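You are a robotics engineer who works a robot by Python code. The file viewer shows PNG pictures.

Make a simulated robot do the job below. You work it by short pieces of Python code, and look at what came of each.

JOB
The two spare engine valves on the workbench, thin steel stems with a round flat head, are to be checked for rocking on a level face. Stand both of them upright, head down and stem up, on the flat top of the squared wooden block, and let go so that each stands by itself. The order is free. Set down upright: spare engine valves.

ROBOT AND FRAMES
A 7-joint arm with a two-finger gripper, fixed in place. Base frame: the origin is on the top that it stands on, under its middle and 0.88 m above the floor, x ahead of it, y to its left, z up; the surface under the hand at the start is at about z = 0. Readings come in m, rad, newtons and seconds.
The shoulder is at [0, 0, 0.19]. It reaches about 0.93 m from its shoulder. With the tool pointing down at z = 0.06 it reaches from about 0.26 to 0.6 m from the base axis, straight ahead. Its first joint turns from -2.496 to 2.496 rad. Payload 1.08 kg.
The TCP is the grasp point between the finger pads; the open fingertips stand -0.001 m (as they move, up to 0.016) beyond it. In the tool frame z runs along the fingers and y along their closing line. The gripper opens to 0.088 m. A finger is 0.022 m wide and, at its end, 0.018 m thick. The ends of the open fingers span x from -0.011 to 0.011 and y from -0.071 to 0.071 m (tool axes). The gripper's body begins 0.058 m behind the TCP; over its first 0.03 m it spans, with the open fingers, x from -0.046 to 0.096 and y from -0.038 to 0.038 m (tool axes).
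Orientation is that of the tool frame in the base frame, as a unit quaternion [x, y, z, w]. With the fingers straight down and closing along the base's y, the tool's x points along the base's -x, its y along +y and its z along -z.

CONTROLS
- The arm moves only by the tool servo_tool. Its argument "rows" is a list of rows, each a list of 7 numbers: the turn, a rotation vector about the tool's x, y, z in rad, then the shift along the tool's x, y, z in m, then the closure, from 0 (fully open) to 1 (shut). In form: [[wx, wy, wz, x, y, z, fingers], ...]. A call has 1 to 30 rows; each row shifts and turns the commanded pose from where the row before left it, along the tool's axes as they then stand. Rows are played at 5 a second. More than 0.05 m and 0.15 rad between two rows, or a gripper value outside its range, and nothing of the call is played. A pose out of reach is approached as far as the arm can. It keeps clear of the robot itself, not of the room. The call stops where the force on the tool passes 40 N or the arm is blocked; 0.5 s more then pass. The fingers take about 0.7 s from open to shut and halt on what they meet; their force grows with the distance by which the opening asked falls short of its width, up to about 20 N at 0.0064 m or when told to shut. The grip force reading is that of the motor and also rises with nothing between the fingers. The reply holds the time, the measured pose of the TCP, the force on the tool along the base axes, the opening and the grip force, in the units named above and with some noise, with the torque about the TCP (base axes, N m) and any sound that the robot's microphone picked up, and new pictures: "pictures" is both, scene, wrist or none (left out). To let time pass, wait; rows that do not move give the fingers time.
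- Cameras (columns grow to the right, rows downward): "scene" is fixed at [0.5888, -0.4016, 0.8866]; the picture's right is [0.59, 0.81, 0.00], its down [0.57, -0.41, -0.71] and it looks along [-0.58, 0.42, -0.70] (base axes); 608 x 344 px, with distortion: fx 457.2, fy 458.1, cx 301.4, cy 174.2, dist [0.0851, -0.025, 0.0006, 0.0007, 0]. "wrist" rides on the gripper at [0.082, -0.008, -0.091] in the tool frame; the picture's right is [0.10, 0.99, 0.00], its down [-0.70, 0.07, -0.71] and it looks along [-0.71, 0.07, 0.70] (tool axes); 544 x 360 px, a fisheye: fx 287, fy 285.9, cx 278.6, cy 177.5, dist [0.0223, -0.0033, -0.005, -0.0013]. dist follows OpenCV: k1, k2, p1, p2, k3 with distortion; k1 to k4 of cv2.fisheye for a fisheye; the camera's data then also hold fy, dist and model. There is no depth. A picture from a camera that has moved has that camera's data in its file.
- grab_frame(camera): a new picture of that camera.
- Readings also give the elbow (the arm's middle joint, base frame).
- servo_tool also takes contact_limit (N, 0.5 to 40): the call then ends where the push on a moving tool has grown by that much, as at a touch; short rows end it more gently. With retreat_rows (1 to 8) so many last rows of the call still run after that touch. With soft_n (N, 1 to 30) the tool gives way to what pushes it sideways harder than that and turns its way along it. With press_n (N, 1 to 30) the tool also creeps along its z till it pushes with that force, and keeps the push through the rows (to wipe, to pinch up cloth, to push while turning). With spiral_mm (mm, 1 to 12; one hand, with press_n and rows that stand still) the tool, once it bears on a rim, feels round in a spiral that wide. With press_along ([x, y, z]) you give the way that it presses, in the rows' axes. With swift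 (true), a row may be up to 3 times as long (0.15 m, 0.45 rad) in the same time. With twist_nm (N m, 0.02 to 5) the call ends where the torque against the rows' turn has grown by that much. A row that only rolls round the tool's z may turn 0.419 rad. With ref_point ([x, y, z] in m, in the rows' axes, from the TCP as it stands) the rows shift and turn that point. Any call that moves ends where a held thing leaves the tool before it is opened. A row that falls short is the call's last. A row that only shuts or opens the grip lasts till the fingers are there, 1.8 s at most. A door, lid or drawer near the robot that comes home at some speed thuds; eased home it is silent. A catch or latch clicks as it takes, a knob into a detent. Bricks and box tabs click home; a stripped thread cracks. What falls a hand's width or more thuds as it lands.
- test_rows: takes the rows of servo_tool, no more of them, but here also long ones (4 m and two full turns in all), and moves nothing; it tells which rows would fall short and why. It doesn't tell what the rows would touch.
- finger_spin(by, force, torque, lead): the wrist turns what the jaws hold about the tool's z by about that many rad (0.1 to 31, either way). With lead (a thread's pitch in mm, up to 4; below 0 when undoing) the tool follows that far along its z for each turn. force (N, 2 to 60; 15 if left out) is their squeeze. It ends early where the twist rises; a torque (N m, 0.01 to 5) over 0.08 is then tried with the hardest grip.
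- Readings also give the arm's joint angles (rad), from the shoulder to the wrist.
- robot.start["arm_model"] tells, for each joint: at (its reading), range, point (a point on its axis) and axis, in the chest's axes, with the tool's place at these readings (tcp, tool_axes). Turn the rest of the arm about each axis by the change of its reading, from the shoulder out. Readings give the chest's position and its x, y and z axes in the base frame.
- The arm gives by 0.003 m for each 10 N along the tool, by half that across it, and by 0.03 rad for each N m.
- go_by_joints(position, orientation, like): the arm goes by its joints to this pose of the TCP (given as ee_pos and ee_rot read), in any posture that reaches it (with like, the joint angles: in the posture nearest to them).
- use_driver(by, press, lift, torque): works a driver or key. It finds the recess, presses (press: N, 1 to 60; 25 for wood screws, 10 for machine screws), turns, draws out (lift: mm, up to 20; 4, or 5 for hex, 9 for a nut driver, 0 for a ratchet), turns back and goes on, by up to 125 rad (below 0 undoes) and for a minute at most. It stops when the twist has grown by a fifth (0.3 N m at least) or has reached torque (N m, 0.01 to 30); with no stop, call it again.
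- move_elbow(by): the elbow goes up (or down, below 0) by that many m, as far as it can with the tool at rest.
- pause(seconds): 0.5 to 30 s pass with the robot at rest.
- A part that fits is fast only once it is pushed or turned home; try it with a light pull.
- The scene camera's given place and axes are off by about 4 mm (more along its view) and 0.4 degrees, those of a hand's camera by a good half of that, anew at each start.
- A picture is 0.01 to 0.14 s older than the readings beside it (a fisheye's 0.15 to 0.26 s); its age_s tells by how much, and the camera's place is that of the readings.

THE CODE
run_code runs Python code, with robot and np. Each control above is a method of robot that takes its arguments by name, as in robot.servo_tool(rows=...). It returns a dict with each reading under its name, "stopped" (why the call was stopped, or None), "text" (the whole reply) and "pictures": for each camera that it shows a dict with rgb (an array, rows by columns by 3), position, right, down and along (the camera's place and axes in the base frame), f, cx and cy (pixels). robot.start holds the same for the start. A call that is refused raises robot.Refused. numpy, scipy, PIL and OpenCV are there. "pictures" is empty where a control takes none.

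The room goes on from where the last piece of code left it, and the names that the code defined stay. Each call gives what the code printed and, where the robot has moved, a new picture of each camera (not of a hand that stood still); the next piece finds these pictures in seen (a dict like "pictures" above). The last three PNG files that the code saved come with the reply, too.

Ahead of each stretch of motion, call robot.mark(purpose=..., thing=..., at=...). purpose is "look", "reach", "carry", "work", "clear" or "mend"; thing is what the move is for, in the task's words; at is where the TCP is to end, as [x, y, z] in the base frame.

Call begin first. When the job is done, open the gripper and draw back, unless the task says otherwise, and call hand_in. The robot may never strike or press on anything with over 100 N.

Request:
begin()

```text
The code runs in /workdir/runs/start0.
time_s: 0.0
ee_pos: [0.1659, 0.2907, 0.4377]
ee_rot: [0.001, 1.0, 0.0, 0.0]
force: [-0.1, 0.0, 0.1]
moment: [0.01, -0.01, -0.01]
grip_width: 0.0879
finger_force: 0.1
joint angles: [-1.093, 0.045, 0.026, 0.325, -0.052, 0.569, 1.079]
elbow: [0.0764, 0.1243, 0.6687]
chest position: [0.0005, -0.0002, 0.2755]
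chest axes: [[1.0, -0.0004, 0.0], [0.0004, 1.0, 0.0], [0.0, 0.0, 1.0]]
at 0 s; pictures: scene, wrist
```

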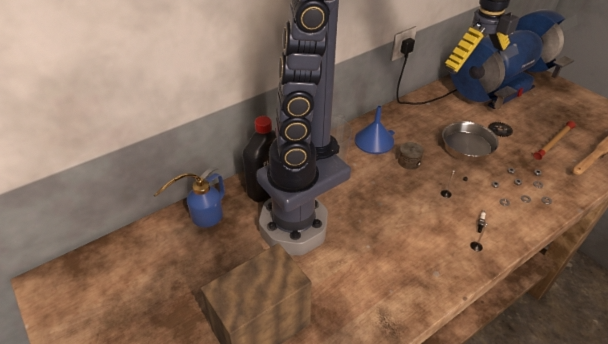

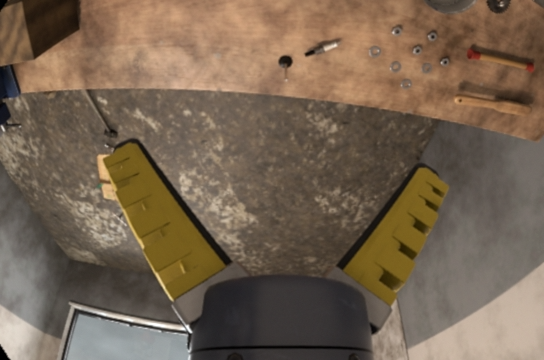

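```python
import cv2, json
from PIL import Image
s=robot.start
print(s.keys())
print(s['arm_model'])
for k,v in s['pictures'].items():
    print(k,{a:b for a,b in v.items() if a!='rgb'})
sc=s['pictures']['scene']['rgb']; wr=s['pictures']['wrist']['rgb']
def save(img,name,box=None,scale=3):
    if box: img=img[box[1]:box[3],box[0]:box[2]]
    Image.fromarray(cv2.resize(img,None,fx=scale,fy=scale,interpolation=cv2.INTER_CUBIC)).save(name)
save(sc,'a.png',None,2.5)
save(sc,'b.png',(420,150,520,270),8)
save(wr,'c.png',None,2.5)
```

```text
dict_keys(['stopped', 'text', 'time_s', 'ee_pos', 'ee_rot', 'force', 'moment', 'grip_width', 'finger_force', 'joint angles', 'elbow', 'chest position', 'chest axes', 'pictures', 'arm_model'])
{'at': [-1.09275, 0.04485, 0.02635, 0.32446, -0.05323, 0.5695, 1.07861], 'range': [[-2.46091, 2.46091], [-0.41888, 0.64577], [-0.62832, 0.62832], [-0.29671, 0.64577], [-2.86234, 2.86234], [-0.68068, 0.68068], [-3.00197, 3.00197]], 'point': [[0.0, 0.0, -0.085], [0.0035, 0.0067, 0.1119], [0.0117, 0.0194, 0.223], [0.0765, 0.1232, 0.3933], [0.1028, 0.1722, 0.401], [0.1663, 0.2905, 0.3377], [0.1663, 0.2905, 0.2777]], 'axis': [[0.0, 0.0, -1.0], [-2.6637, 1.3801, 0.0], [0.9118, 1.7597, -0.2683], [-3.5336, 1.8627, 0.2088], [0.4682, 0.8728, 0.1376], [-2.6435, 1.4184, -0.0014], [0.0006, 0.0001, -1.0]], 'slides': [False, False, False, False, False, False, False], 'tcp': [0.1664, 0.2905, 0.1628], 'tool_axes': [[-1.0, 0.0002, -0.0006], [0.0002, 1.0, 0.0001], [0.0006, 0.0001, -1.0]]}
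scene {'position': array([ 0.5888, -0.4016,  0.8866]), 'right': array([0.5858, 0.8105, 0.    ]), 'down': array([ 0.5693, -0.4115, -0.7118]), 'along': array([-0.5769,  0.417 , -0.7024]), 'f': 457.2, 'cx': 301.4, 'cy': 174.2, 'fy': 458.1, 'dist': array([ 0.0851, -0.025 ,  0.0006,  0.0007,  0.    ]), 'model': 'radial', 'age_s': 0.087}
wrist {'position': array([0.0832, 0.282 , 0.5304]), 'right': array([-0.1036,  0.9947,  0.0012]), 'down': array([0.7011, 0.0722, 0.7094]), 'along': array([ 0.7054,  0.0743, -0.7048]), 'f': 287.0, 'cx': 278.6, 'cy': 177.5, 'fy': 285.9, 'dist': array([ 0.0223, -0.0033, -0.005 , -0.0013]), 'model': 'fisheye', 'age_s': 0.233}
at 0 s; pictures: a.png, b.png, c.png
```

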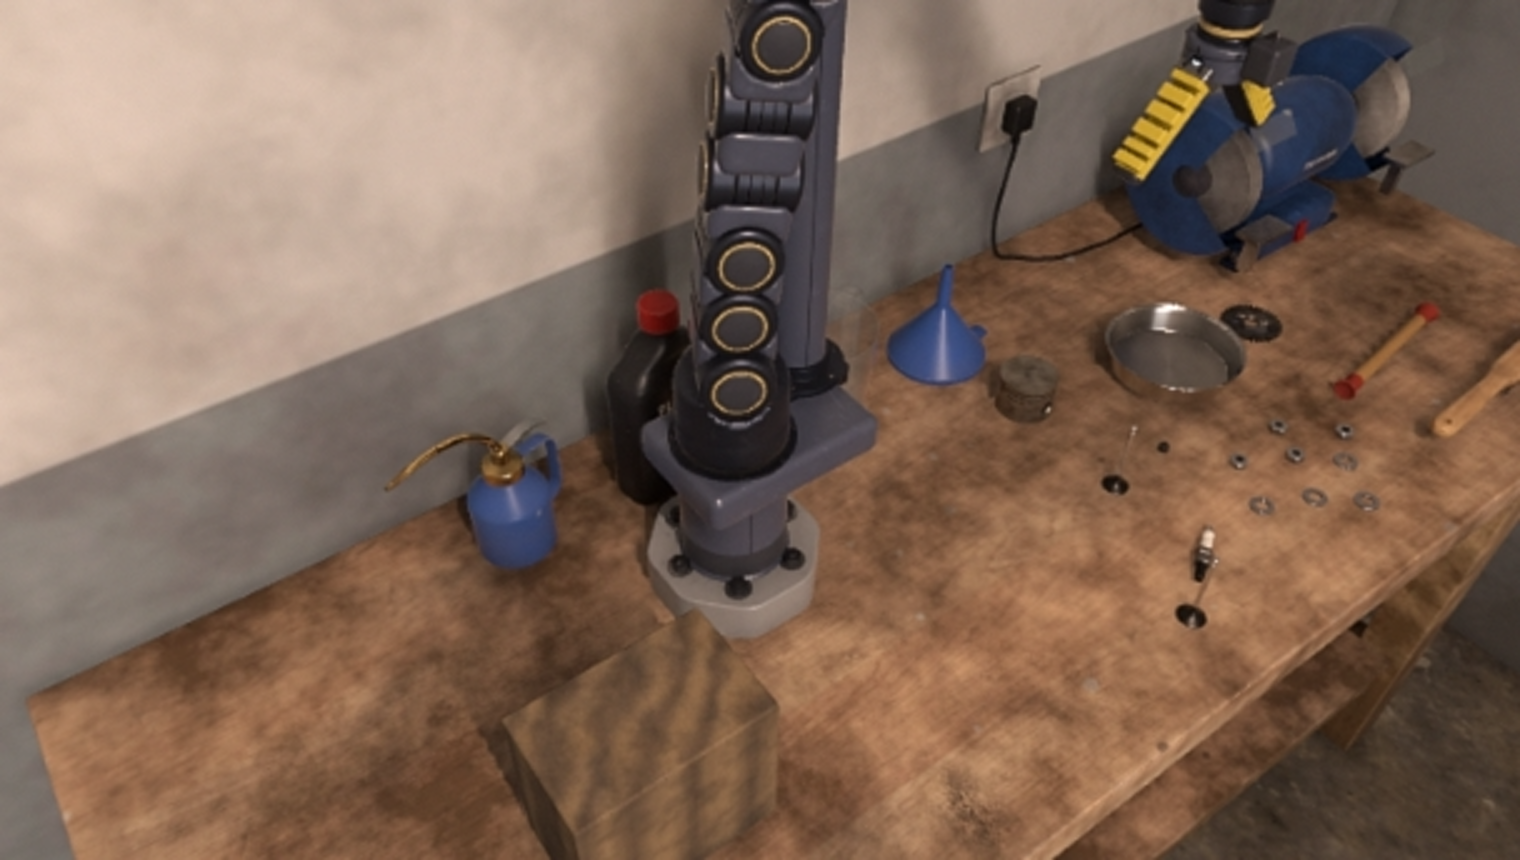

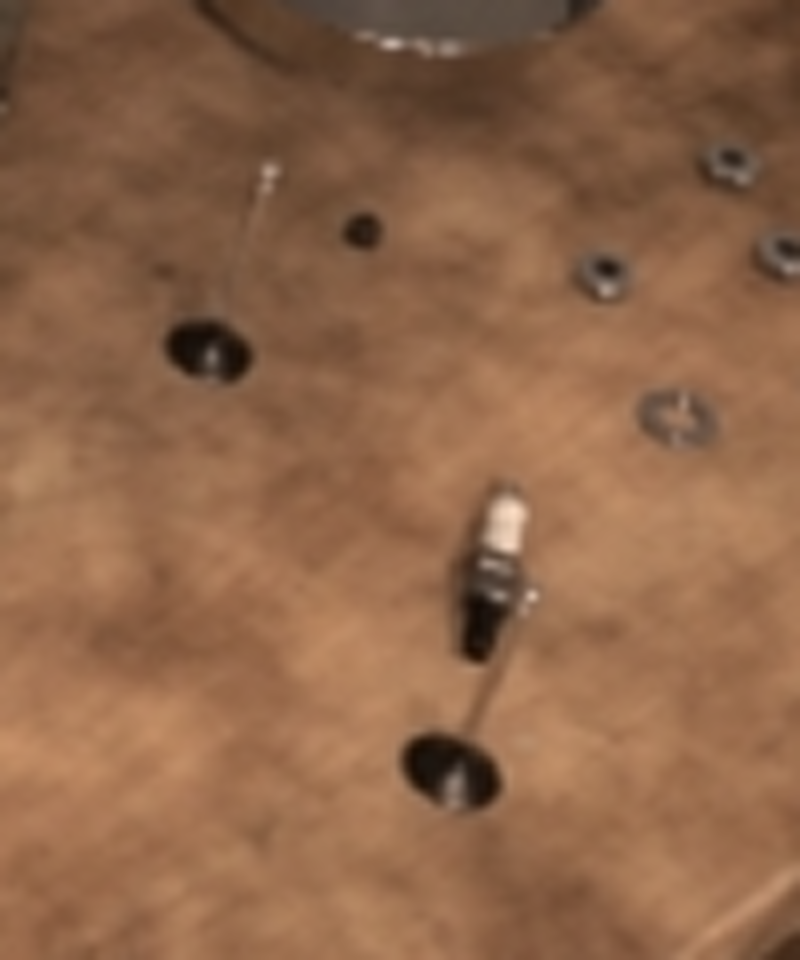

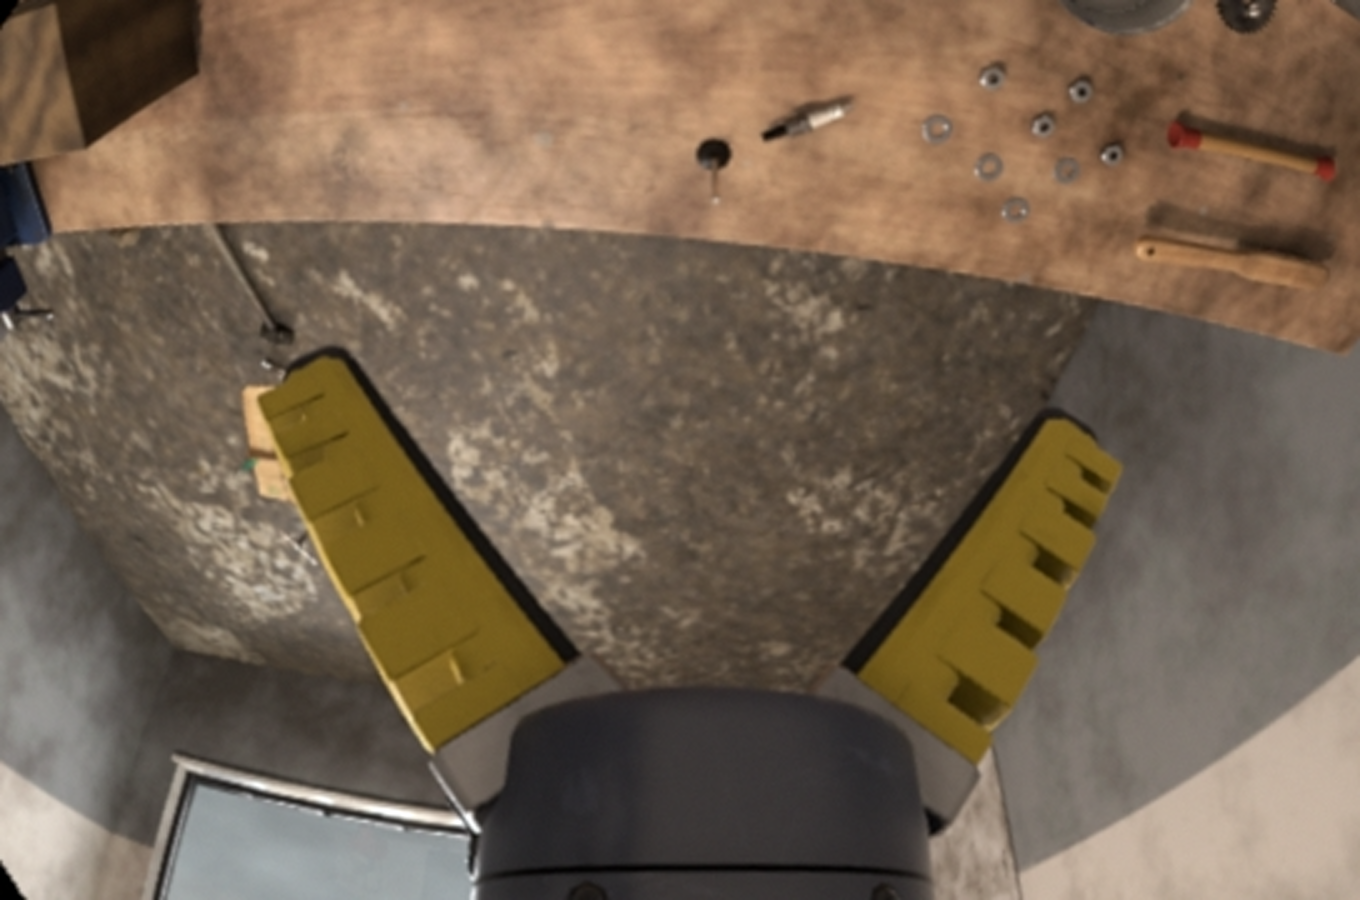

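```python
from scipy.spatial.transform import Rotation as Rot
def K(c): return np.array([[c['f'],0,c['cx']],[0,c['fy'],c['cy']],[0,0,1.]])
def RC(c): return np.array([c['right'],c['down'],c['along']]).T
def ray(c,uv):
    p=np.array(uv,float).reshape(1,1,2)
    if c['model']=='fisheye': n=cv2.fisheye.undistortPoints(p,K(c),np.array(c['dist'],float))
    else: n=cv2.undistortPoints(p,K(c),np.array(c['dist'],float))
    d=RC(c)@np.array([n[0,0,0],n[0,0,1],1]); return np.array(c['position']),d/np.linalg.norm(d)
def onz(c,uv,z=0):
    o,d=ray(c,uv); return o+d*(z-o[2])/d[2]
def proj(c,P):
    P=np.atleast_2d(P).astype(float)
    q=(np.linalg.inv(RC(c))@(P-c['position']).T).T
    if c['model']=='fisheye':
        r=np.hypot(q[:,0],q[:,1]); th=np.arctan2(r,q[:,2]); k=c['dist']
        td=th*(1+k[0]*th**2+k[1]*th**4+k[2]*th**6+k[3]*th**8)
        return np.c_[c['f']*td*q[:,0]/r+c['cx'],c['fy']*td*q[:,1]/r+c['cy']]
    return cv2.projectPoints(q.reshape(-1,1,3),np.zeros(3),np.zeros(3),K(c),np.array(c['dist'],float))[0].reshape(-1,2)
def tri(rs):
    A=np.zeros((3,3));b=np.zeros(3)
    for o,d in rs:
        M=np.eye(3)-np.outer(d,d);A+=M;b+=M@o
    p=np.linalg.solve(A,b)
    return p,[np.linalg.norm(np.cross(p-o,d)) for o,d in rs]
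def avg(cam,n=8):
    fr=[robot.grab_frame(camera=cam)['pictures'][cam] for i in range(n)]
    c=dict(fr[-1]); c['rgb']=np.mean([f['rgb'].astype(float) for f in fr],0).round().astype(np.uint8)
    for k in ['position','right','down','along']: c[k]=np.mean([f[k] for f in fr],0)
    return c
S0=avg('scene');W0=avg('wrist')
def zoom(c,name,box,scale=8,pts=None,gain=1.0):
    img=c['rgb'][box[1]:box[3],box[0]:box[2]]
    img=np.clip(img.astype(float)*gain,0,255).astype(np.uint8)
    im=cv2.resize(img,None,fx=scale,fy=scale,interpolation=cv2.INTER_CUBIC)
    st=10 if scale>=5 else 20
    for u in range((box[0]//st+1)*st,box[2],st):
        x=int((u-box[0]+.5)*scale); cv2.line(im,(x,0),(x,8),(0,255,255),1); cv2.putText(im,str(u),(x-12,20),0,0.4,(0,255,255),1)
    for v in range((box[1]//st+1)*st,box[3],st):
        y=int((v-box[1]+.5)*scale); cv2.line(im,(0,y),(8,y),(0,255,255),1); cv2.putText(im,str(v),(10,y+4),0,0.4,(0,255,255),1)
    if pts is not None:
        for u,v in pts: cv2.circle(im,(int(round((u-box[0]+.5)*scale)),int(round((v-box[1]+.5)*scale))),2,(0,255,0),-1)
    Image.fromarray(im).save(name)
np.set_printoptions(precision=4,suppress=True)
zoom(S0,'a.png',(430,160,500,260),10)
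zoom(S0,'b.png',(185,230,325,344),7,gain=1.5)
zoom(W0,'c.png',(260,30,350,95),12)
print(onz(S0,(445.6,193.4)),onz(S0,(475.9,246)))
print(onz(W0,(285,61.3)))
```

```text
[0.1404 0.3897 0.    ] [0.2957 0.317  0.    ]
[0.2947 0.3171 0.    ]
at 0 s; pictures: a.png, b.png, c.png
```

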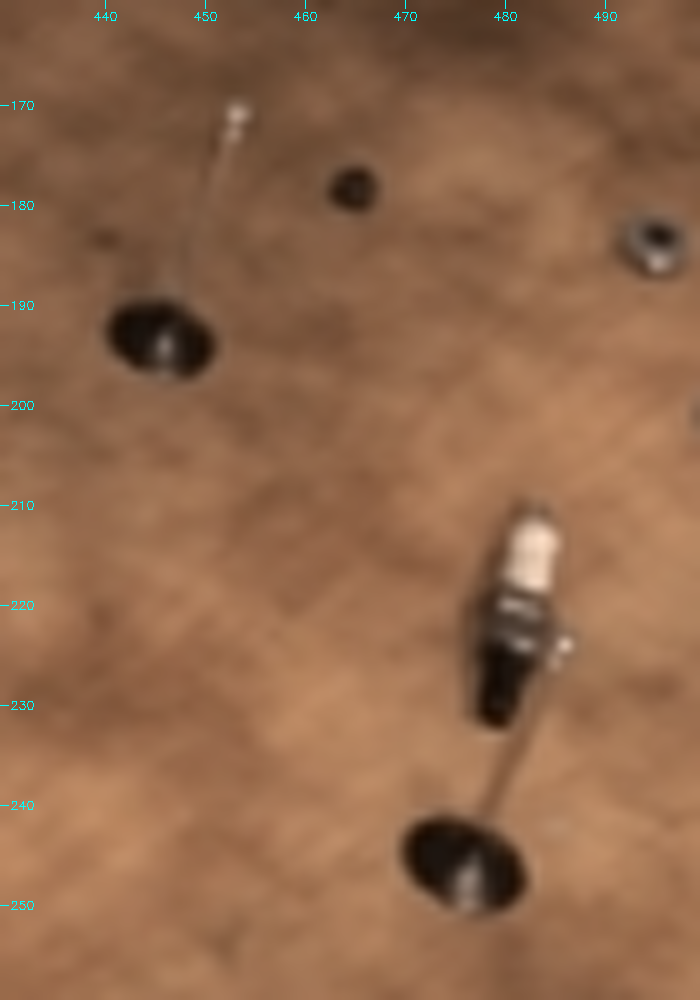

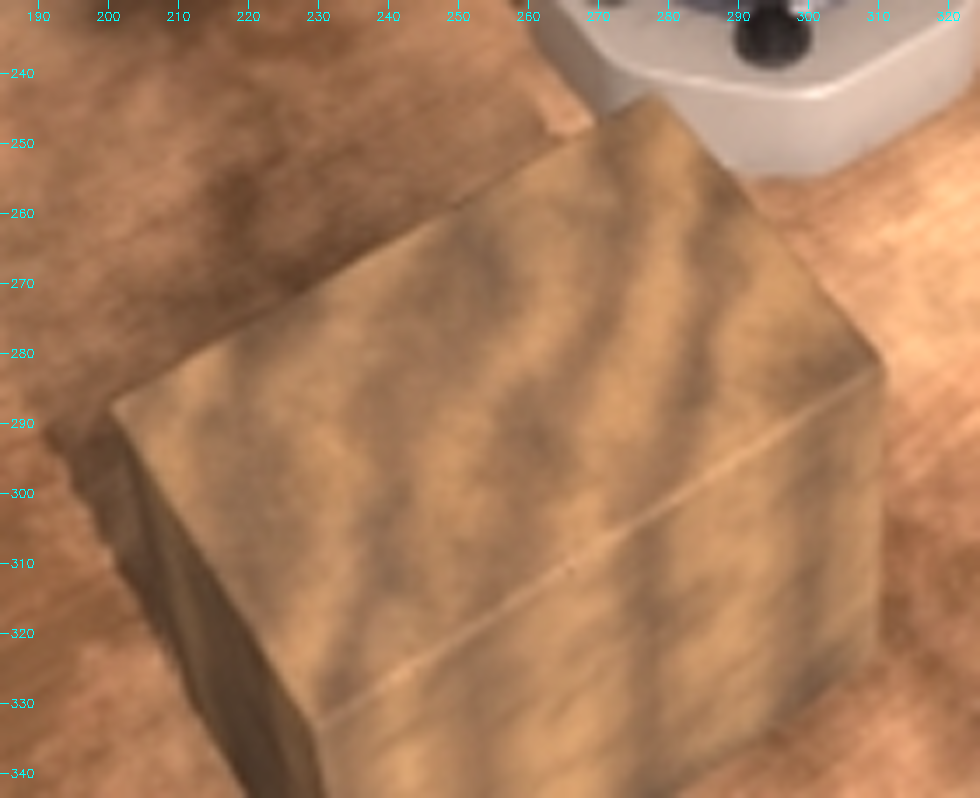

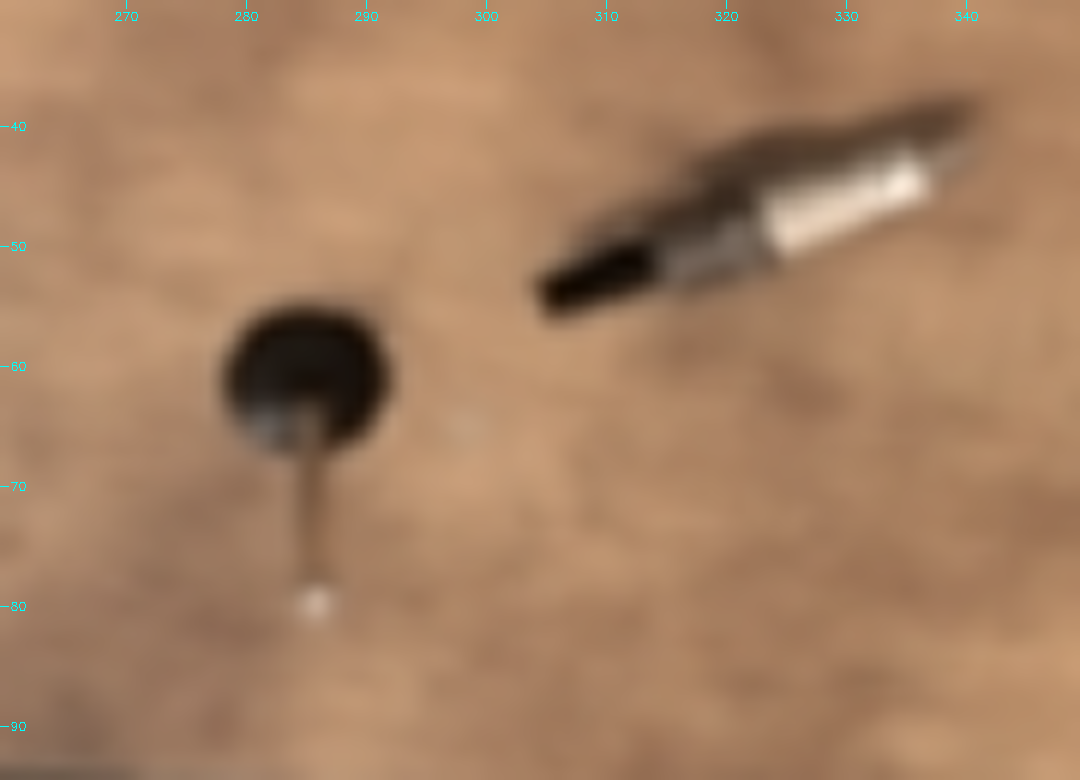

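```python
print('head A',tri([ray(S0,(475.9,246)),ray(W0,(285,61.3))]))
print('top A',tri([ray(S0,(486,223.9)),ray(W0,(285.8,79.8))]))
for z in [0.08,0.085,0.09,0.095,0.1]:
    print(z,onz(S0,(486,223.9),z),onz(S0,(453.2,170.9),z),onz(W0,(285.8,79.8),z))
print('dia',np.linalg.norm(onz(W0,(278,61.3))-onz(W0,(292,61.3))))
print('block bottom corner',onz(S0,(309.5,324)))
for z in [0.10,0.11,0.12,0.13,0.14,0.15]:
    print(z,[onz(S0,p,z)[:2] for p in [(200.3,287.5),(278,243),(311,281.5),(229.5,333)]])
zoom(W0,'c.png',(0,0,110,110),9,gain=1.8)
```

```text
head A (array([ 0.2953,  0.3173, -0.0008]), [np.float64(0.00029257598292020074), np.float64(0.0002925759829201704)])
top A (array([0.2962, 0.3171, 0.082 ]), [np.float64(0.00020482493624448755), np.float64(0.0002048249362446283)])
0.08 [0.2956 0.3191 0.08  ] [0.1396 0.3925 0.08  ] [0.297  0.3171 0.08  ]
0.085 [0.2974 0.3146 0.085 ] [0.1423 0.3876 0.085 ] [0.2946 0.3167 0.085 ]
0.09 [0.2992 0.3101 0.09  ] [0.1451 0.3827 0.09  ] [0.2922 0.3163 0.09  ]
0.095 [0.301  0.3057 0.095 ] [0.1479 0.3778 0.095 ] [0.2899 0.316  0.095 ]
0.1 [0.3029 0.3012 0.1   ] [0.1507 0.3729 0.1   ] [0.2875 0.3156 0.1   ]
dia 0.027066547312410753
block bottom corner [ 0.2256 -0.1186  0.    ]
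0.1 [array([ 0.0812, -0.2774]), array([ 0.0818, -0.0964]), array([ 0.1974, -0.0954]), array([ 0.1956, -0.2769])]
0.11 [array([ 0.0877, -0.279 ]), array([ 0.0882, -0.1003]), array([ 0.2024, -0.0993]), array([ 0.2006, -0.2785])]
0.12 [array([ 0.0941, -0.2806]), array([ 0.0946, -0.1041]), array([ 0.2074, -0.1032]), array([ 0.2056, -0.2801])]
0.13 [array([ 0.1006, -0.2821]), array([ 0.1011, -0.108 ]), array([ 0.2124, -0.1071]), array([ 0.2106, -0.2817])]
0.14 [array([ 0.107 , -0.2837]), array([ 0.1075, -0.1119]), array([ 0.2173, -0.111 ]), array([ 0.2156, -0.2833])]
0.15 [array([ 0.1135, -0.2853]), array([ 0.114 , -0.1158]), array([ 0.2223, -0.1149]), array([ 0.2206, -0.2848])]
at 0 s; pictures: c.png
```

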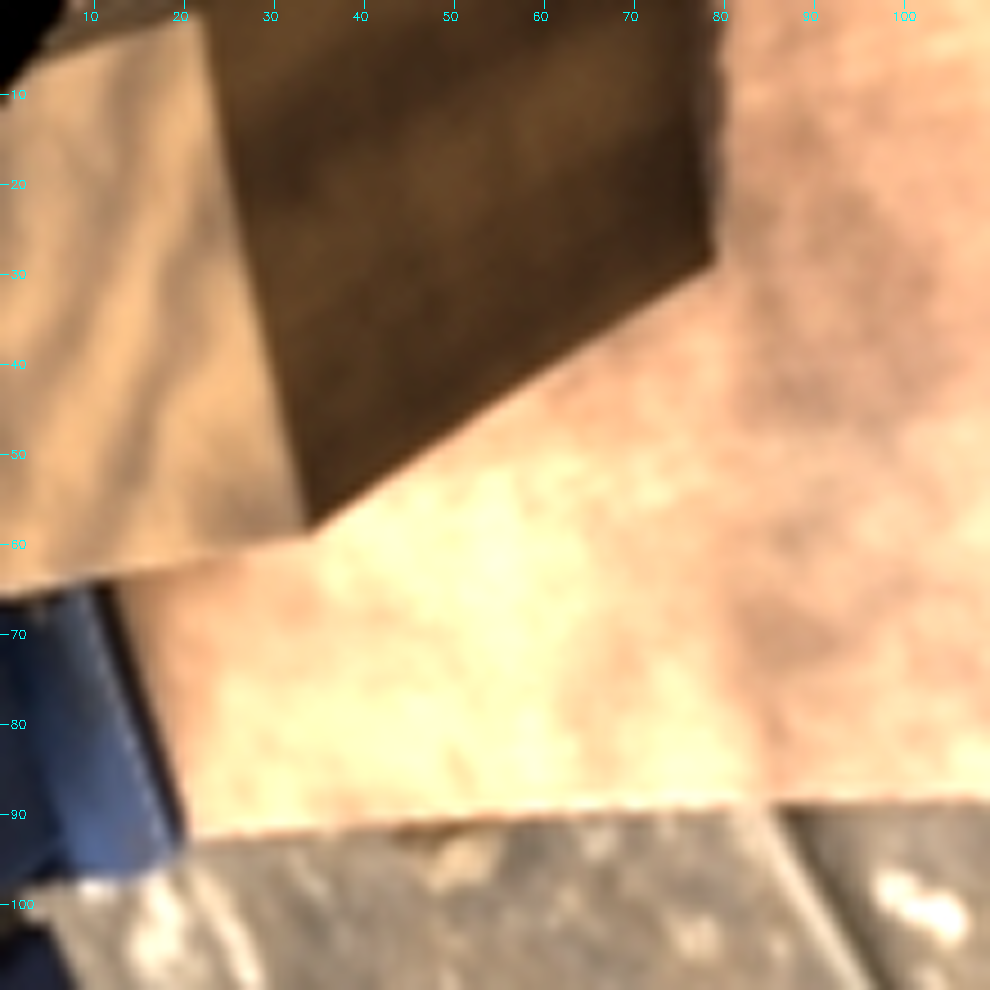

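```python
print(tri([ray(S0,(311,281.5)),ray(W0,(34,59))]))
print(tri([ray(S0,(278,243)),ray(W0,(22,1))]))
print(tri([ray(S0,(309.5,324)),ray(W0,(79.3,28.7))]), onz(W0,(79.3,28.7)))
def Rdown(yaw):
    return Rot.from_euler('z',yaw)*Rot.from_quat([0,1,0,0])
def mkrows(p0,R0,poses):
    rows=[];p=np.array(p0,float);R=R0
    for P,Rn,g in poses:
        P=np.array(P,float)
        rows.append([*(R.inv()*Rn).as_rotvec(),*R.inv().apply(P-p),g]);p=P;R=Rn
    return [[float(x) for x in r] for r in rows]
p0=np.array(s['ee_pos']);R0=Rot.from_quat(s['ee_rot'])
for yawA,yawB in [(0,0),(0.8,-0.8),(0,-1.2)]:
    r=robot.test_rows(rows=mkrows(p0,R0,[([.296,.317,.15],Rdown(yawA),.5),([.296,.317,.065],Rdown(yawA),.5),([.296,.317,.27],Rdown(yawA),.5),([.33,0,.27],Rdown((yawA+yawB)/2),.5),([.18,-.24,.27],Rdown(yawB),.5),([.18,-.24,.22],Rdown(yawB),.5),([.19,-.17,.22],Rdown(yawB),.5),([.19,-.17,.30],Rdown(yawB),.5)]))
    print(r['text'])
```

```text
(array([ 0.223 , -0.1154,  0.1514]), [np.float64(3.369967261887728e-05), np.float64(3.3699672618943e-05)])
(array([ 0.1155, -0.1155,  0.1502]), [np.float64(0.0013444718949782034), np.float64(0.0013444718949782105)])
(array([ 0.224 , -0.1174, -0.0038]), [np.float64(7.054952973340686e-05), np.float64(7.054952973340359e-05)]) [ 0.2229 -0.1146  0.    ]
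every row is in reach
every row is in reach
every row is in reach
at 0 s; pictures: scene, wrist
```

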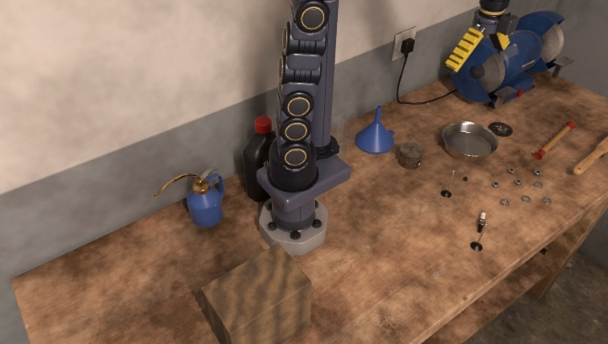

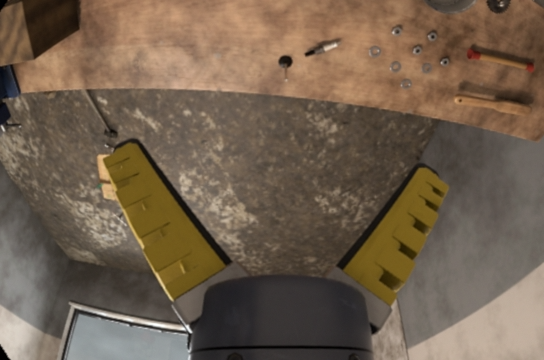

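```python
from scipy.interpolate import CubicSpline
from scipy.spatial.transform import Slerp
last=s
def cur(): return np.array(last['ee_pos']),Rot.from_quat(last['ee_rot'])
def bez(ctrl,n=400):
    from math import comb
    ctrl=np.array(ctrl,float);m=len(ctrl)-1;t=np.linspace(0,1,n)[:,None]
    return sum(comb(m,i)*t**i*(1-t)**(m-i)*ctrl[i] for i in range(m+1))
def plan(curve,R1,g0,g1,n,gwin=(0,1)):
    p,R=cur()
    L=np.r_[0,np.cumsum(np.linalg.norm(np.diff(curve,axis=0),axis=1))]
    sl=Slerp([0,1],Rot.concatenate([R,R1]))
    tt=np.linspace(0,1,1001); a=0.3
    v=np.minimum(1,np.minimum(tt,1-tt)/a); v=np.sin(v*np.pi/2); ss=np.cumsum(v); ss=(ss-ss[0])/(ss[-1]-ss[0])
    poses=[]
    for i in range(1,n+1):
        u=float(np.interp(i/n,tt,ss))
        P=[np.interp(u*L[-1],L,curve[:,k]) for k in range(3)]
        w=np.clip((u-gwin[0])/(gwin[1]-gwin[0]),0,1)
        poses.append((P,sl(min(u,1)),g0+(g1-g0)*w))
    rows=mkrows(p,R,poses)
    print('len',L[-1],'maxstep',max(np.linalg.norm(r[3:6]) for r in rows))
    return rows
def run(rows,**k):
    global last
    last=robot.servo_tool(rows=rows,**k); print(last['text']); return last
A=np.array([0.2957,0.3172])
p,R=cur()
tgt=[*A,0.125]
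rows=plan(bez([p,[A[0],A[1],0.30],tgt]),Rdown(0),0,0.6,12)
print(robot.test_rows(rows=rows)['text'])
robot.mark(purpose='reach',thing='first spare engine valve',at=[float(A[0]),float(A[1]),0.066])
run(rows)
W1=avg('wrist',6);S1=avg('scene',6)
pts=proj(W1,[[*A,0],[*A,0.083],last['ee_pos']]);print(pts)
zoom(W1,'a.png',(200,40,360,220),6,pts)
zoom(S1,'b.png',(430,130,550,270),7,proj(S1,[[*A,0],[*A,0.083],last['ee_pos']]))
```

```text
len 0.34855567548048466 maxstep 0.03713480508374686
every row is in reach
time_s: 2.9
ee_pos: [0.2962, 0.3176, 0.1254]
ee_rot: [-0.001, 1.0, 0.0, -0.002]
force: [0.3, 0.1, 0.7]
moment: [0.0, 0.01, -0.02]
grip_width: 0.0372
finger_force: 3.6
joint angles: [-0.883, 0.267, 0.075, 0.403, -0.154, 0.243, 0.888]
elbow: [0.2278, 0.2309, 0.4864]
joints allow a turn about the tool's z of: [2.443, -4.014]
chest position: [0.0005, -0.0002, 0.2755]
chest axes: [[1.0, 0.0, 0.0], [0.0, 1.0, 0.0], [0.0, 0.0, 1.0]]
[[278.4568  57.6769]
 [278.3632 112.5248]
 [279.0789 165.5932]]
at 3 s; pictures: scene, wrist, a.png, b.png
```

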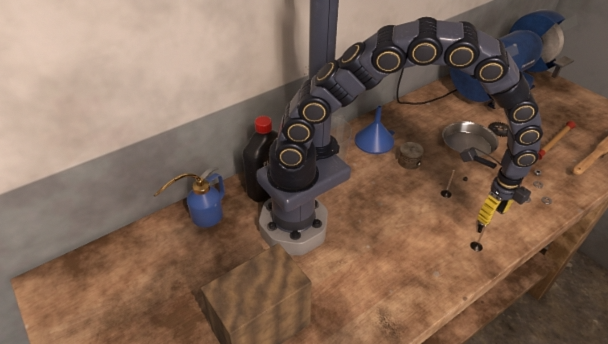

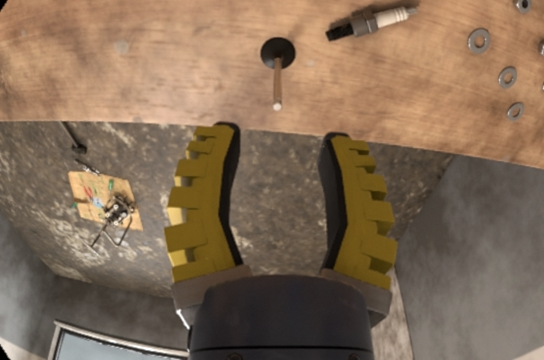

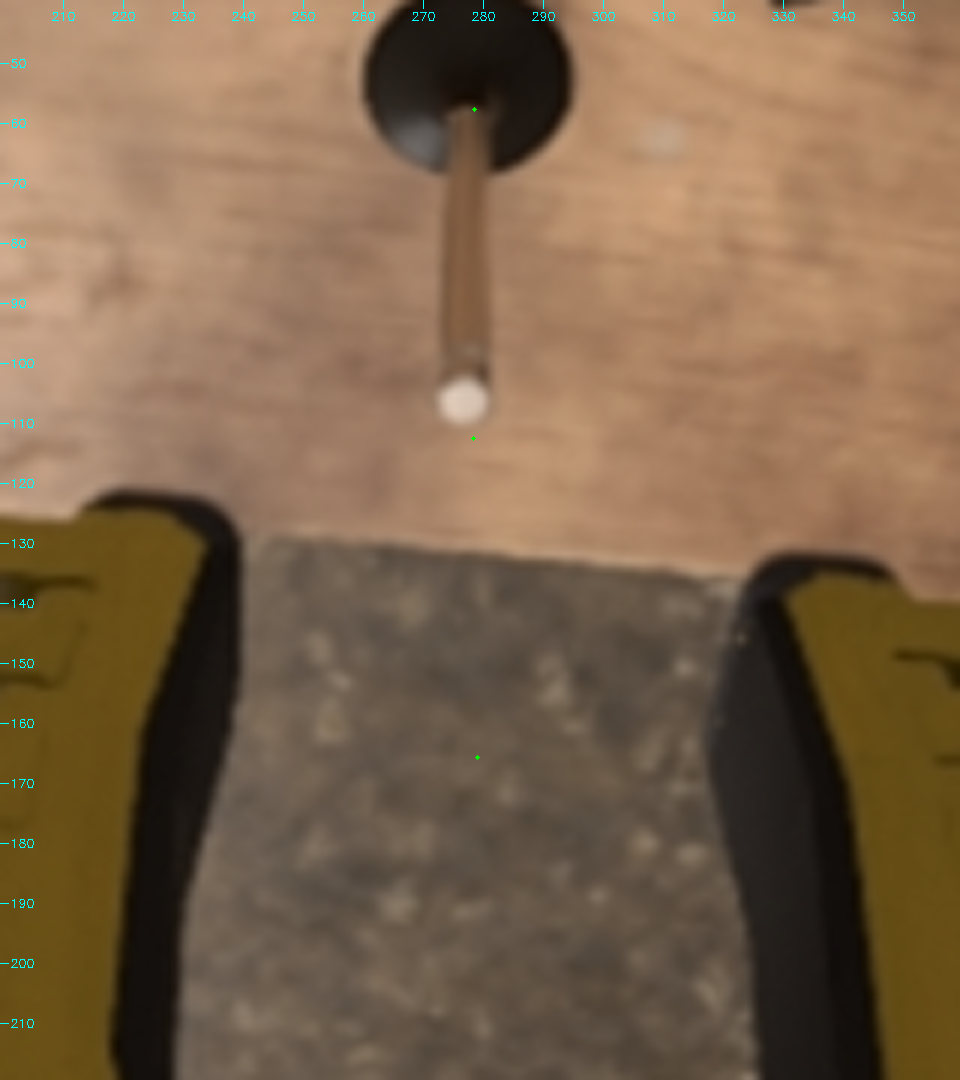

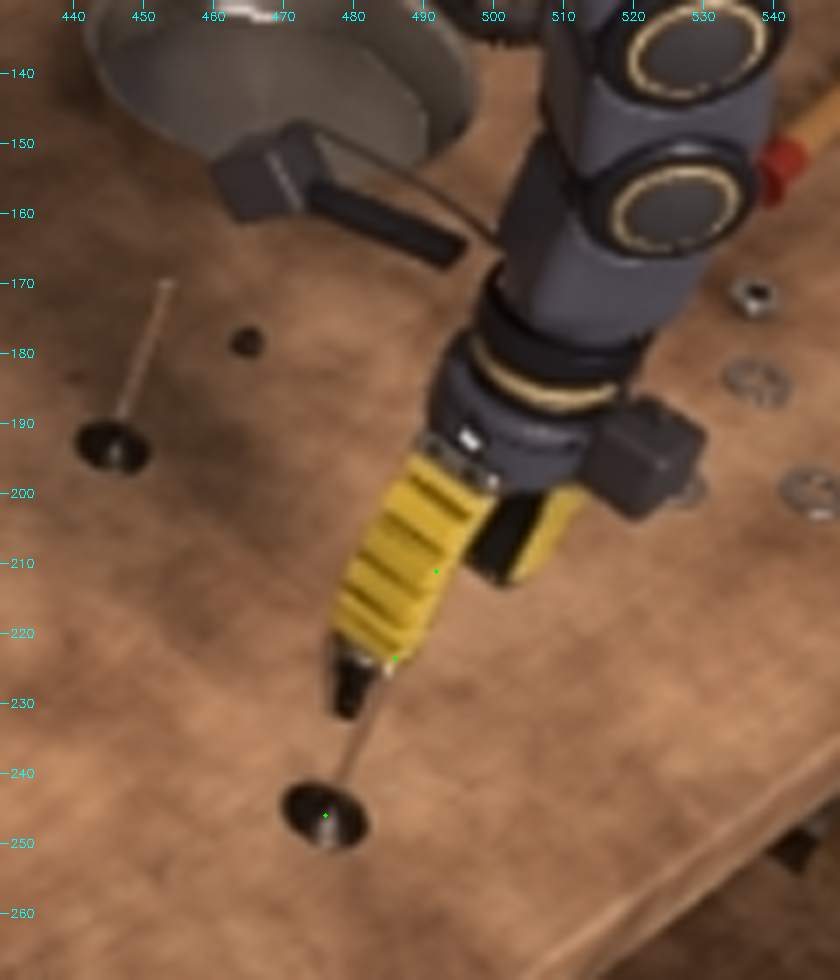

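```python
def headfit(c,uv,r=26,thr=None):
    g=c['rgb'][...,0].astype(float)
    pts=[]
    from scipy.ndimage import map_coordinates
    for a in np.linspace(0,2*np.pi,72,endpoint=False):
        if abs(a-np.pi/2)<0.5: continue
        rr=np.arange(3,r,0.1); v=map_coordinates(g,[uv[1]+rr*np.sin(a),uv[0]+rr*np.cos(a)],order=1)
        d=np.convolve(np.gradient(v),np.hanning(21),'same'); i=np.argmax(d[10:-10])+10
        pts.append((uv[0]+rr[i]*np.cos(a),uv[1]+rr[i]*np.sin(a)))
    return np.array(pts)
def circ(c,pts,z):
    P=np.array([onz(c,p,z)[:2] for p in pts])
    keep=np.ones(len(P),bool)
    for it in range(3):
        Q=P[keep];x=np.linalg.lstsq(np.c_[2*Q,np.ones(len(Q))],(Q**2).sum(1),rcond=None)[0]
        r=np.sqrt(x[2]+x[0]**2+x[1]**2); e=np.linalg.norm(P-x[:2],axis=1)-r; keep=abs(e)<max(2*e[keep].std(),1e-4)
    return x[:2],2*r,e[keep].std()
hp=headfit(W1,(277.5,52.5))
for z in [-0.002,0,0.002]: print(z,circ(W1,hp,z))
print(tri([ray(W1,(276.7,106.3)),ray(S0,(486,223.9)),ray(W0,(285.8,79.8))]))
print(tri([ray(W1,(276.7,106.3)),ray(W0,(285.8,79.8))]))
for z in [0.078,0.08,0.083,0.086]: print(z,onz(W1,(276.7,106.3),z))
print(W1['position'],W1['along'],W0['position'],W0['along'])
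p,R=cur()
print(R.inv().apply(W1['position']-p),R.inv().apply(W1['along']))
fp=[p+R.apply([x,y,z]) for x in (-.011,.011) for y in (-.0186,.0186) for z in (0,.013)]
zoom(W1,'a.png',(160,20,400,300),4,np.r_[proj(W1,fp),hp],gain=1.6)
r=robot.grab_frame(camera='wrist');print(r.keys(), r['text'])
```

```text
-0.002 (array([0.2926, 0.3161]), np.float64(0.02761812211779453), np.float64(0.0001046645022272073))
0 (array([0.2919, 0.3161]), np.float64(0.027365901824466896), np.float64(0.0001037086620241939))
0.002 (array([0.2911, 0.316 ]), np.float64(0.027113681531142592), np.float64(0.00010275282182123159))
(array([0.2954, 0.317 , 0.0808]), [np.float64(0.002152664216587238), np.float64(0.0012513651670258742), np.float64(0.001088230973012068)])
(array([0.3083, 0.3182, 0.0557]), [np.float64(0.0008370242169639366), np.float64(0.0008370242169639251)])
0.078 [0.2948 0.3162 0.078 ]
0.08 [0.2936 0.3161 0.08  ]
0.083 [0.2918 0.3159 0.083 ]
0.086 [0.29   0.3157 0.086 ]
[0.2122 0.3086 0.217 ] [ 0.7041  0.0737 -0.7062] [0.0832 0.282  0.5304] [ 0.7054  0.0743 -0.7048]
[ 0.0844 -0.0088 -0.0913] [-0.7071  0.0723  0.7034]
dict_keys(['stopped', 'text', 'taken', 'pictures']) taken
at 3 s; pictures: a.png
```

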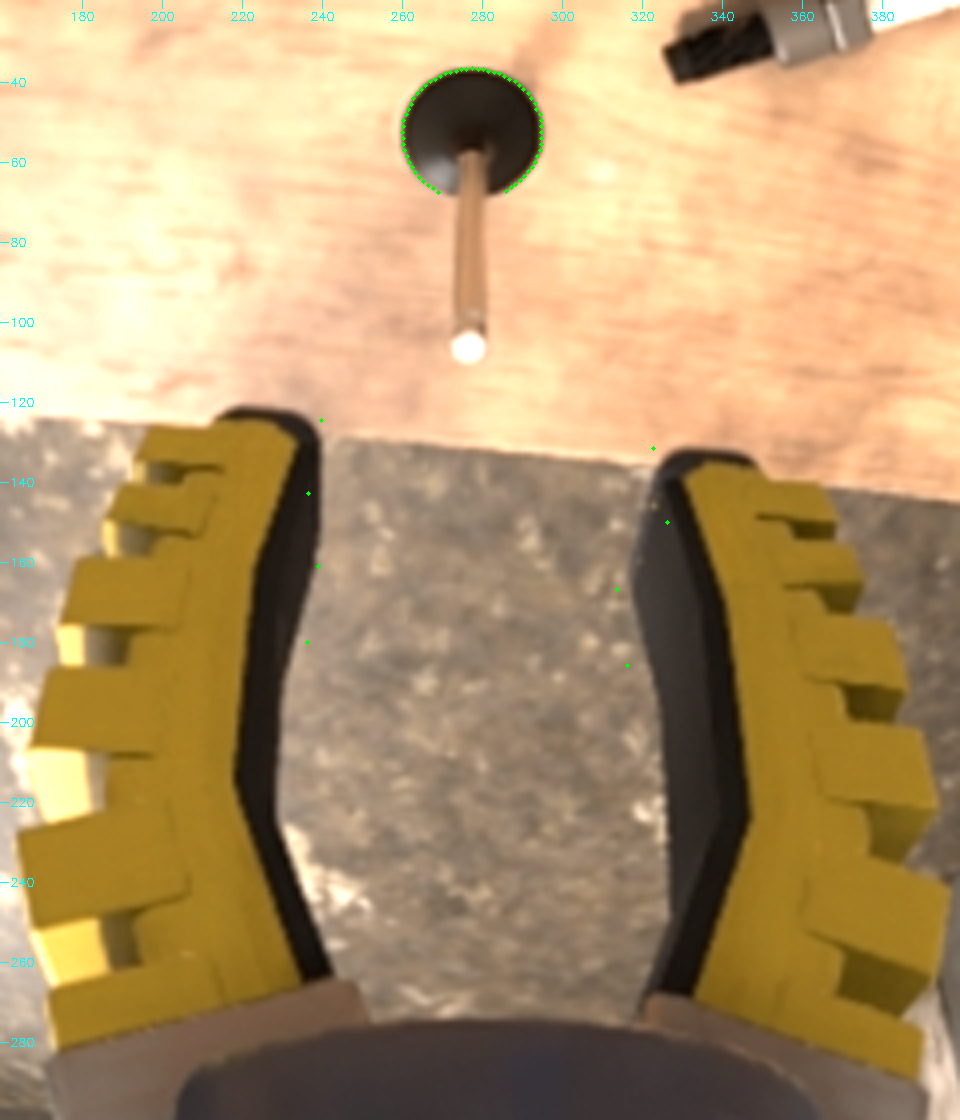

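```python
A=np.array([0.293,0.3162])
p,R=cur()
tgt=[*A,0.068]
rows=plan(bez([p,[A[0],A[1],0.10],tgt]),Rdown(0),0.6,0.6,5)
rows+=[[0,0,0,0,0,0,g] for g in (0.72,0.84,1.0,1.0)]
robot.mark(purpose='reach',thing='first spare engine valve',at=[float(x) for x in tgt])
run(rows)
pgA=cur()
W2=avg('wrist',6);S2=avg('scene',6)
pts=proj(W2,[[.2918,.316,0],[.2918,.316,0.083],last['ee_pos']]);print(pts,W2['position'])
zoom(W2,'a.png',(190,50,370,280),5,pts,gain=1.4)
zoom(S2,'b.png',(430,150,550,270),7,proj(S2,[[.2957,.317,0],last['ee_pos']]))
```

```text
len 0.05755026263797382 maxstep 0.014718573928214662
time_s: 5.7
ee_pos: [0.2932, 0.3149, 0.0691]
ee_rot: [0.0, 1.0, 0.0, 0.002]
force: [-0.7, -1.2, 3.1]
mean force: [-0.15, -0.09, 1.4]
moment: [-0.03, 0.0, 0.0]
grip_width: 0.0001
finger_force: 14.8
joint angles: [-0.874, 0.311, 0.063, 0.41, -0.143, 0.188, 0.895]
elbow: [0.2357, 0.2485, 0.4425]
joints allow a turn about the tool's z of: [2.443, -4.014]
chest position: [0.0005, -0.0002, 0.2755]
chest axes: [[1.0, 0.0, 0.0], [0.0, 1.0, 0.0], [0.0, 0.0, 1.0]]
[[278.1873  86.8275]
 [278.0563 185.0325]
 [275.2158 163.5951]] [0.2099 0.3078 0.1602]
at 6 s; pictures: scene, wrist, a.png, b.png
```

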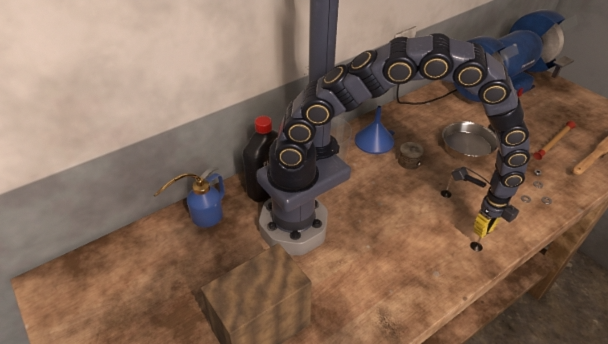

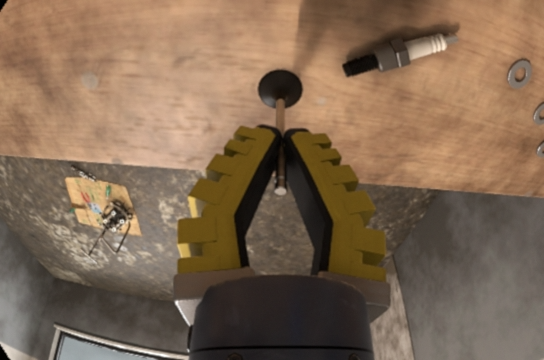

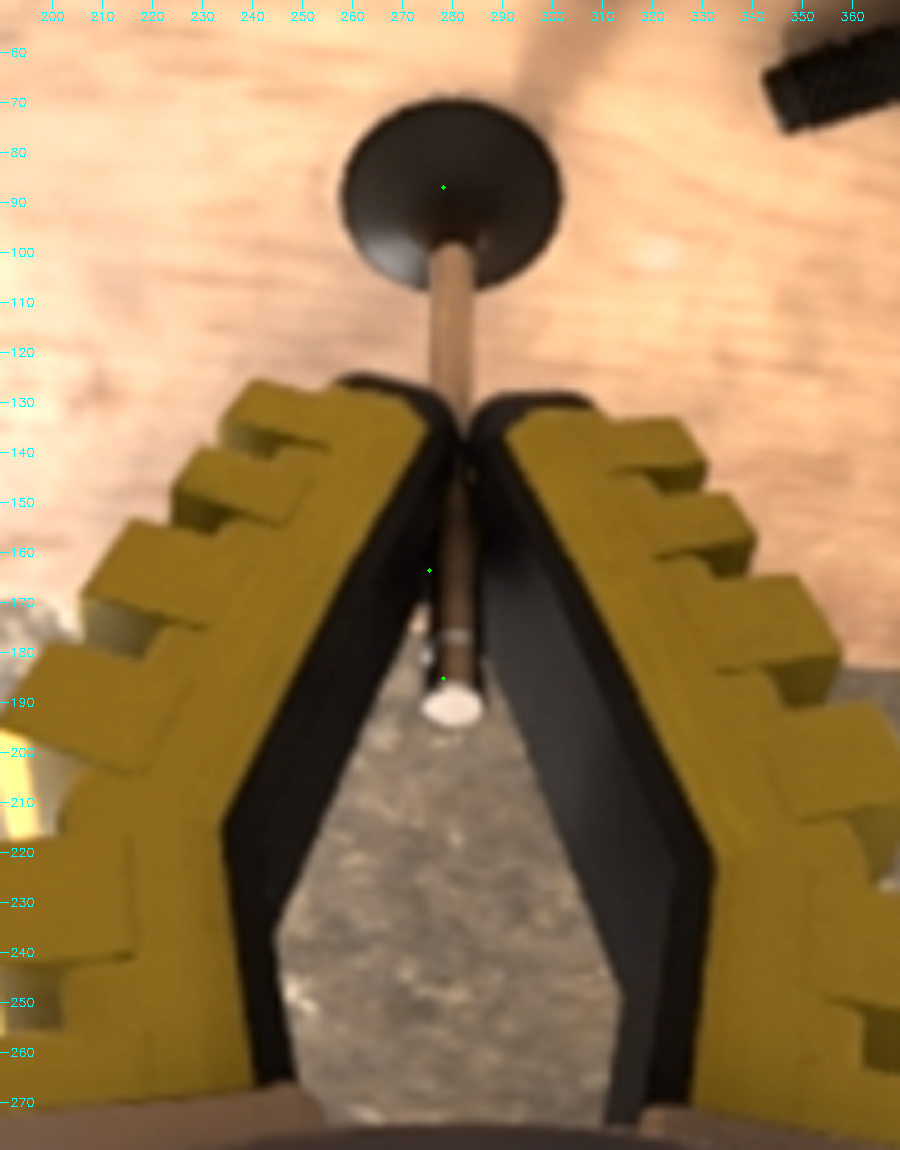

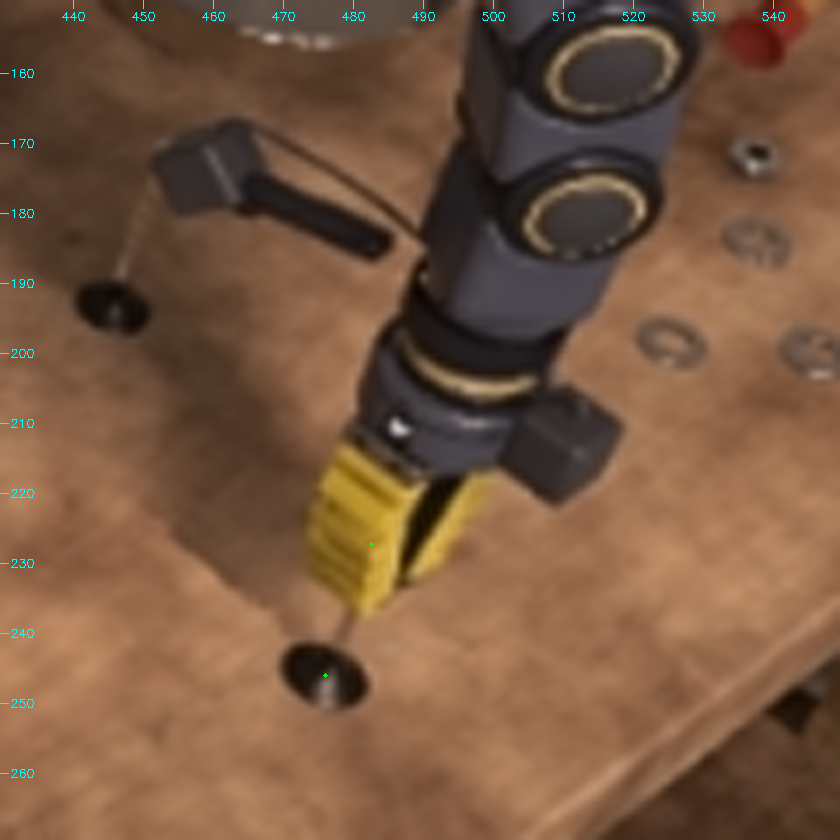

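```python
hp2=headfit(W2,(280,88),r=30);print(circ(W2,hp2,0.0), onz(W2,(280,190.7),0.083))
PA=np.array([0.176,-0.236])
p,R=cur()
tgt=[*PA,0.242]
cv=bez([p,p+[0,0,0.16],[0.30,0.30,0.28],[0.35,0.0,0.30],[0.24,-0.22,0.29],[PA[0],PA[1],0.31],tgt])
print(cv[::25])
rows=plan(cv,Rdown(0),1,1,26)
t=robot.test_rows(rows=rows)['text'];print(t)
if 'every row' in t:
    robot.mark(purpose='carry',thing='first spare engine valve',at=[float(PA[0]),float(PA[1]),0.22])
    run(rows)
    W3=avg('wrist',6);S3=avg('scene',6)
    zoom(W3,'a.png',(190,50,370,280),5,hp2,gain=1.4)
    zoom(S3,'b.png',(180,190,330,344),6,gain=1.4)
    zoom(W3,'c.png',(120,0,544,200),3,gain=1.4)
```

```text
(array([0.2936, 0.3172]), np.float64(0.027808137158070078), np.float64(0.00010904958682275584)) [0.295  0.3171 0.083 ]
[[ 0.2932  0.3149  0.0691]
 [ 0.2937  0.3128  0.1232]
 [ 0.2955  0.3029  0.1665]
 [ 0.298   0.2818  0.2008]
 [ 0.3004  0.2484  0.2277]
 [ 0.3015  0.2035  0.2483]
 [ 0.3002  0.1493  0.2637]
 [ 0.2956  0.089   0.275 ]
 [ 0.287   0.0261  0.2829]
 [ 0.2747 -0.0355  0.2879]
 [ 0.2589 -0.0925  0.2906]
 [ 0.2409 -0.1417  0.291 ]
 [ 0.222  -0.1809  0.2891]
 [ 0.2041 -0.2092  0.2845]
 [ 0.1893 -0.2265  0.276 ]
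 [ 0.1794 -0.2344  0.2622]]
len 0.7301867300787711 maxstep 0.03591174797459149
every row is in reach
time_s: 11.4
ee_pos: [0.1751, -0.2351, 0.2408]
ee_rot: [0.0, 1.0, 0.0, 0.002]
force: [-0.1, 0.4, 0.0]
moment: [0.03, 0.01, 0.04]
grip_width: 0.0001
finger_force: 14.4
joint angles: [0.787, 0.028, 0.473, 0.552, -1.093, 0.38, -0.229]
elbow: [0.0168, -0.1965, 0.5532]
joints allow a turn about the tool's z of: [4.538, -2.793]
chest position: [0.0005, -0.0002, 0.2755]
chest axes: [[1.0, 0.0, 0.0], [0.0, 1.0, 0.0], [0.0, 0.0, 1.0]]
at 11 s; pictures: scene, wrist, a.png, b.png, c.png
```

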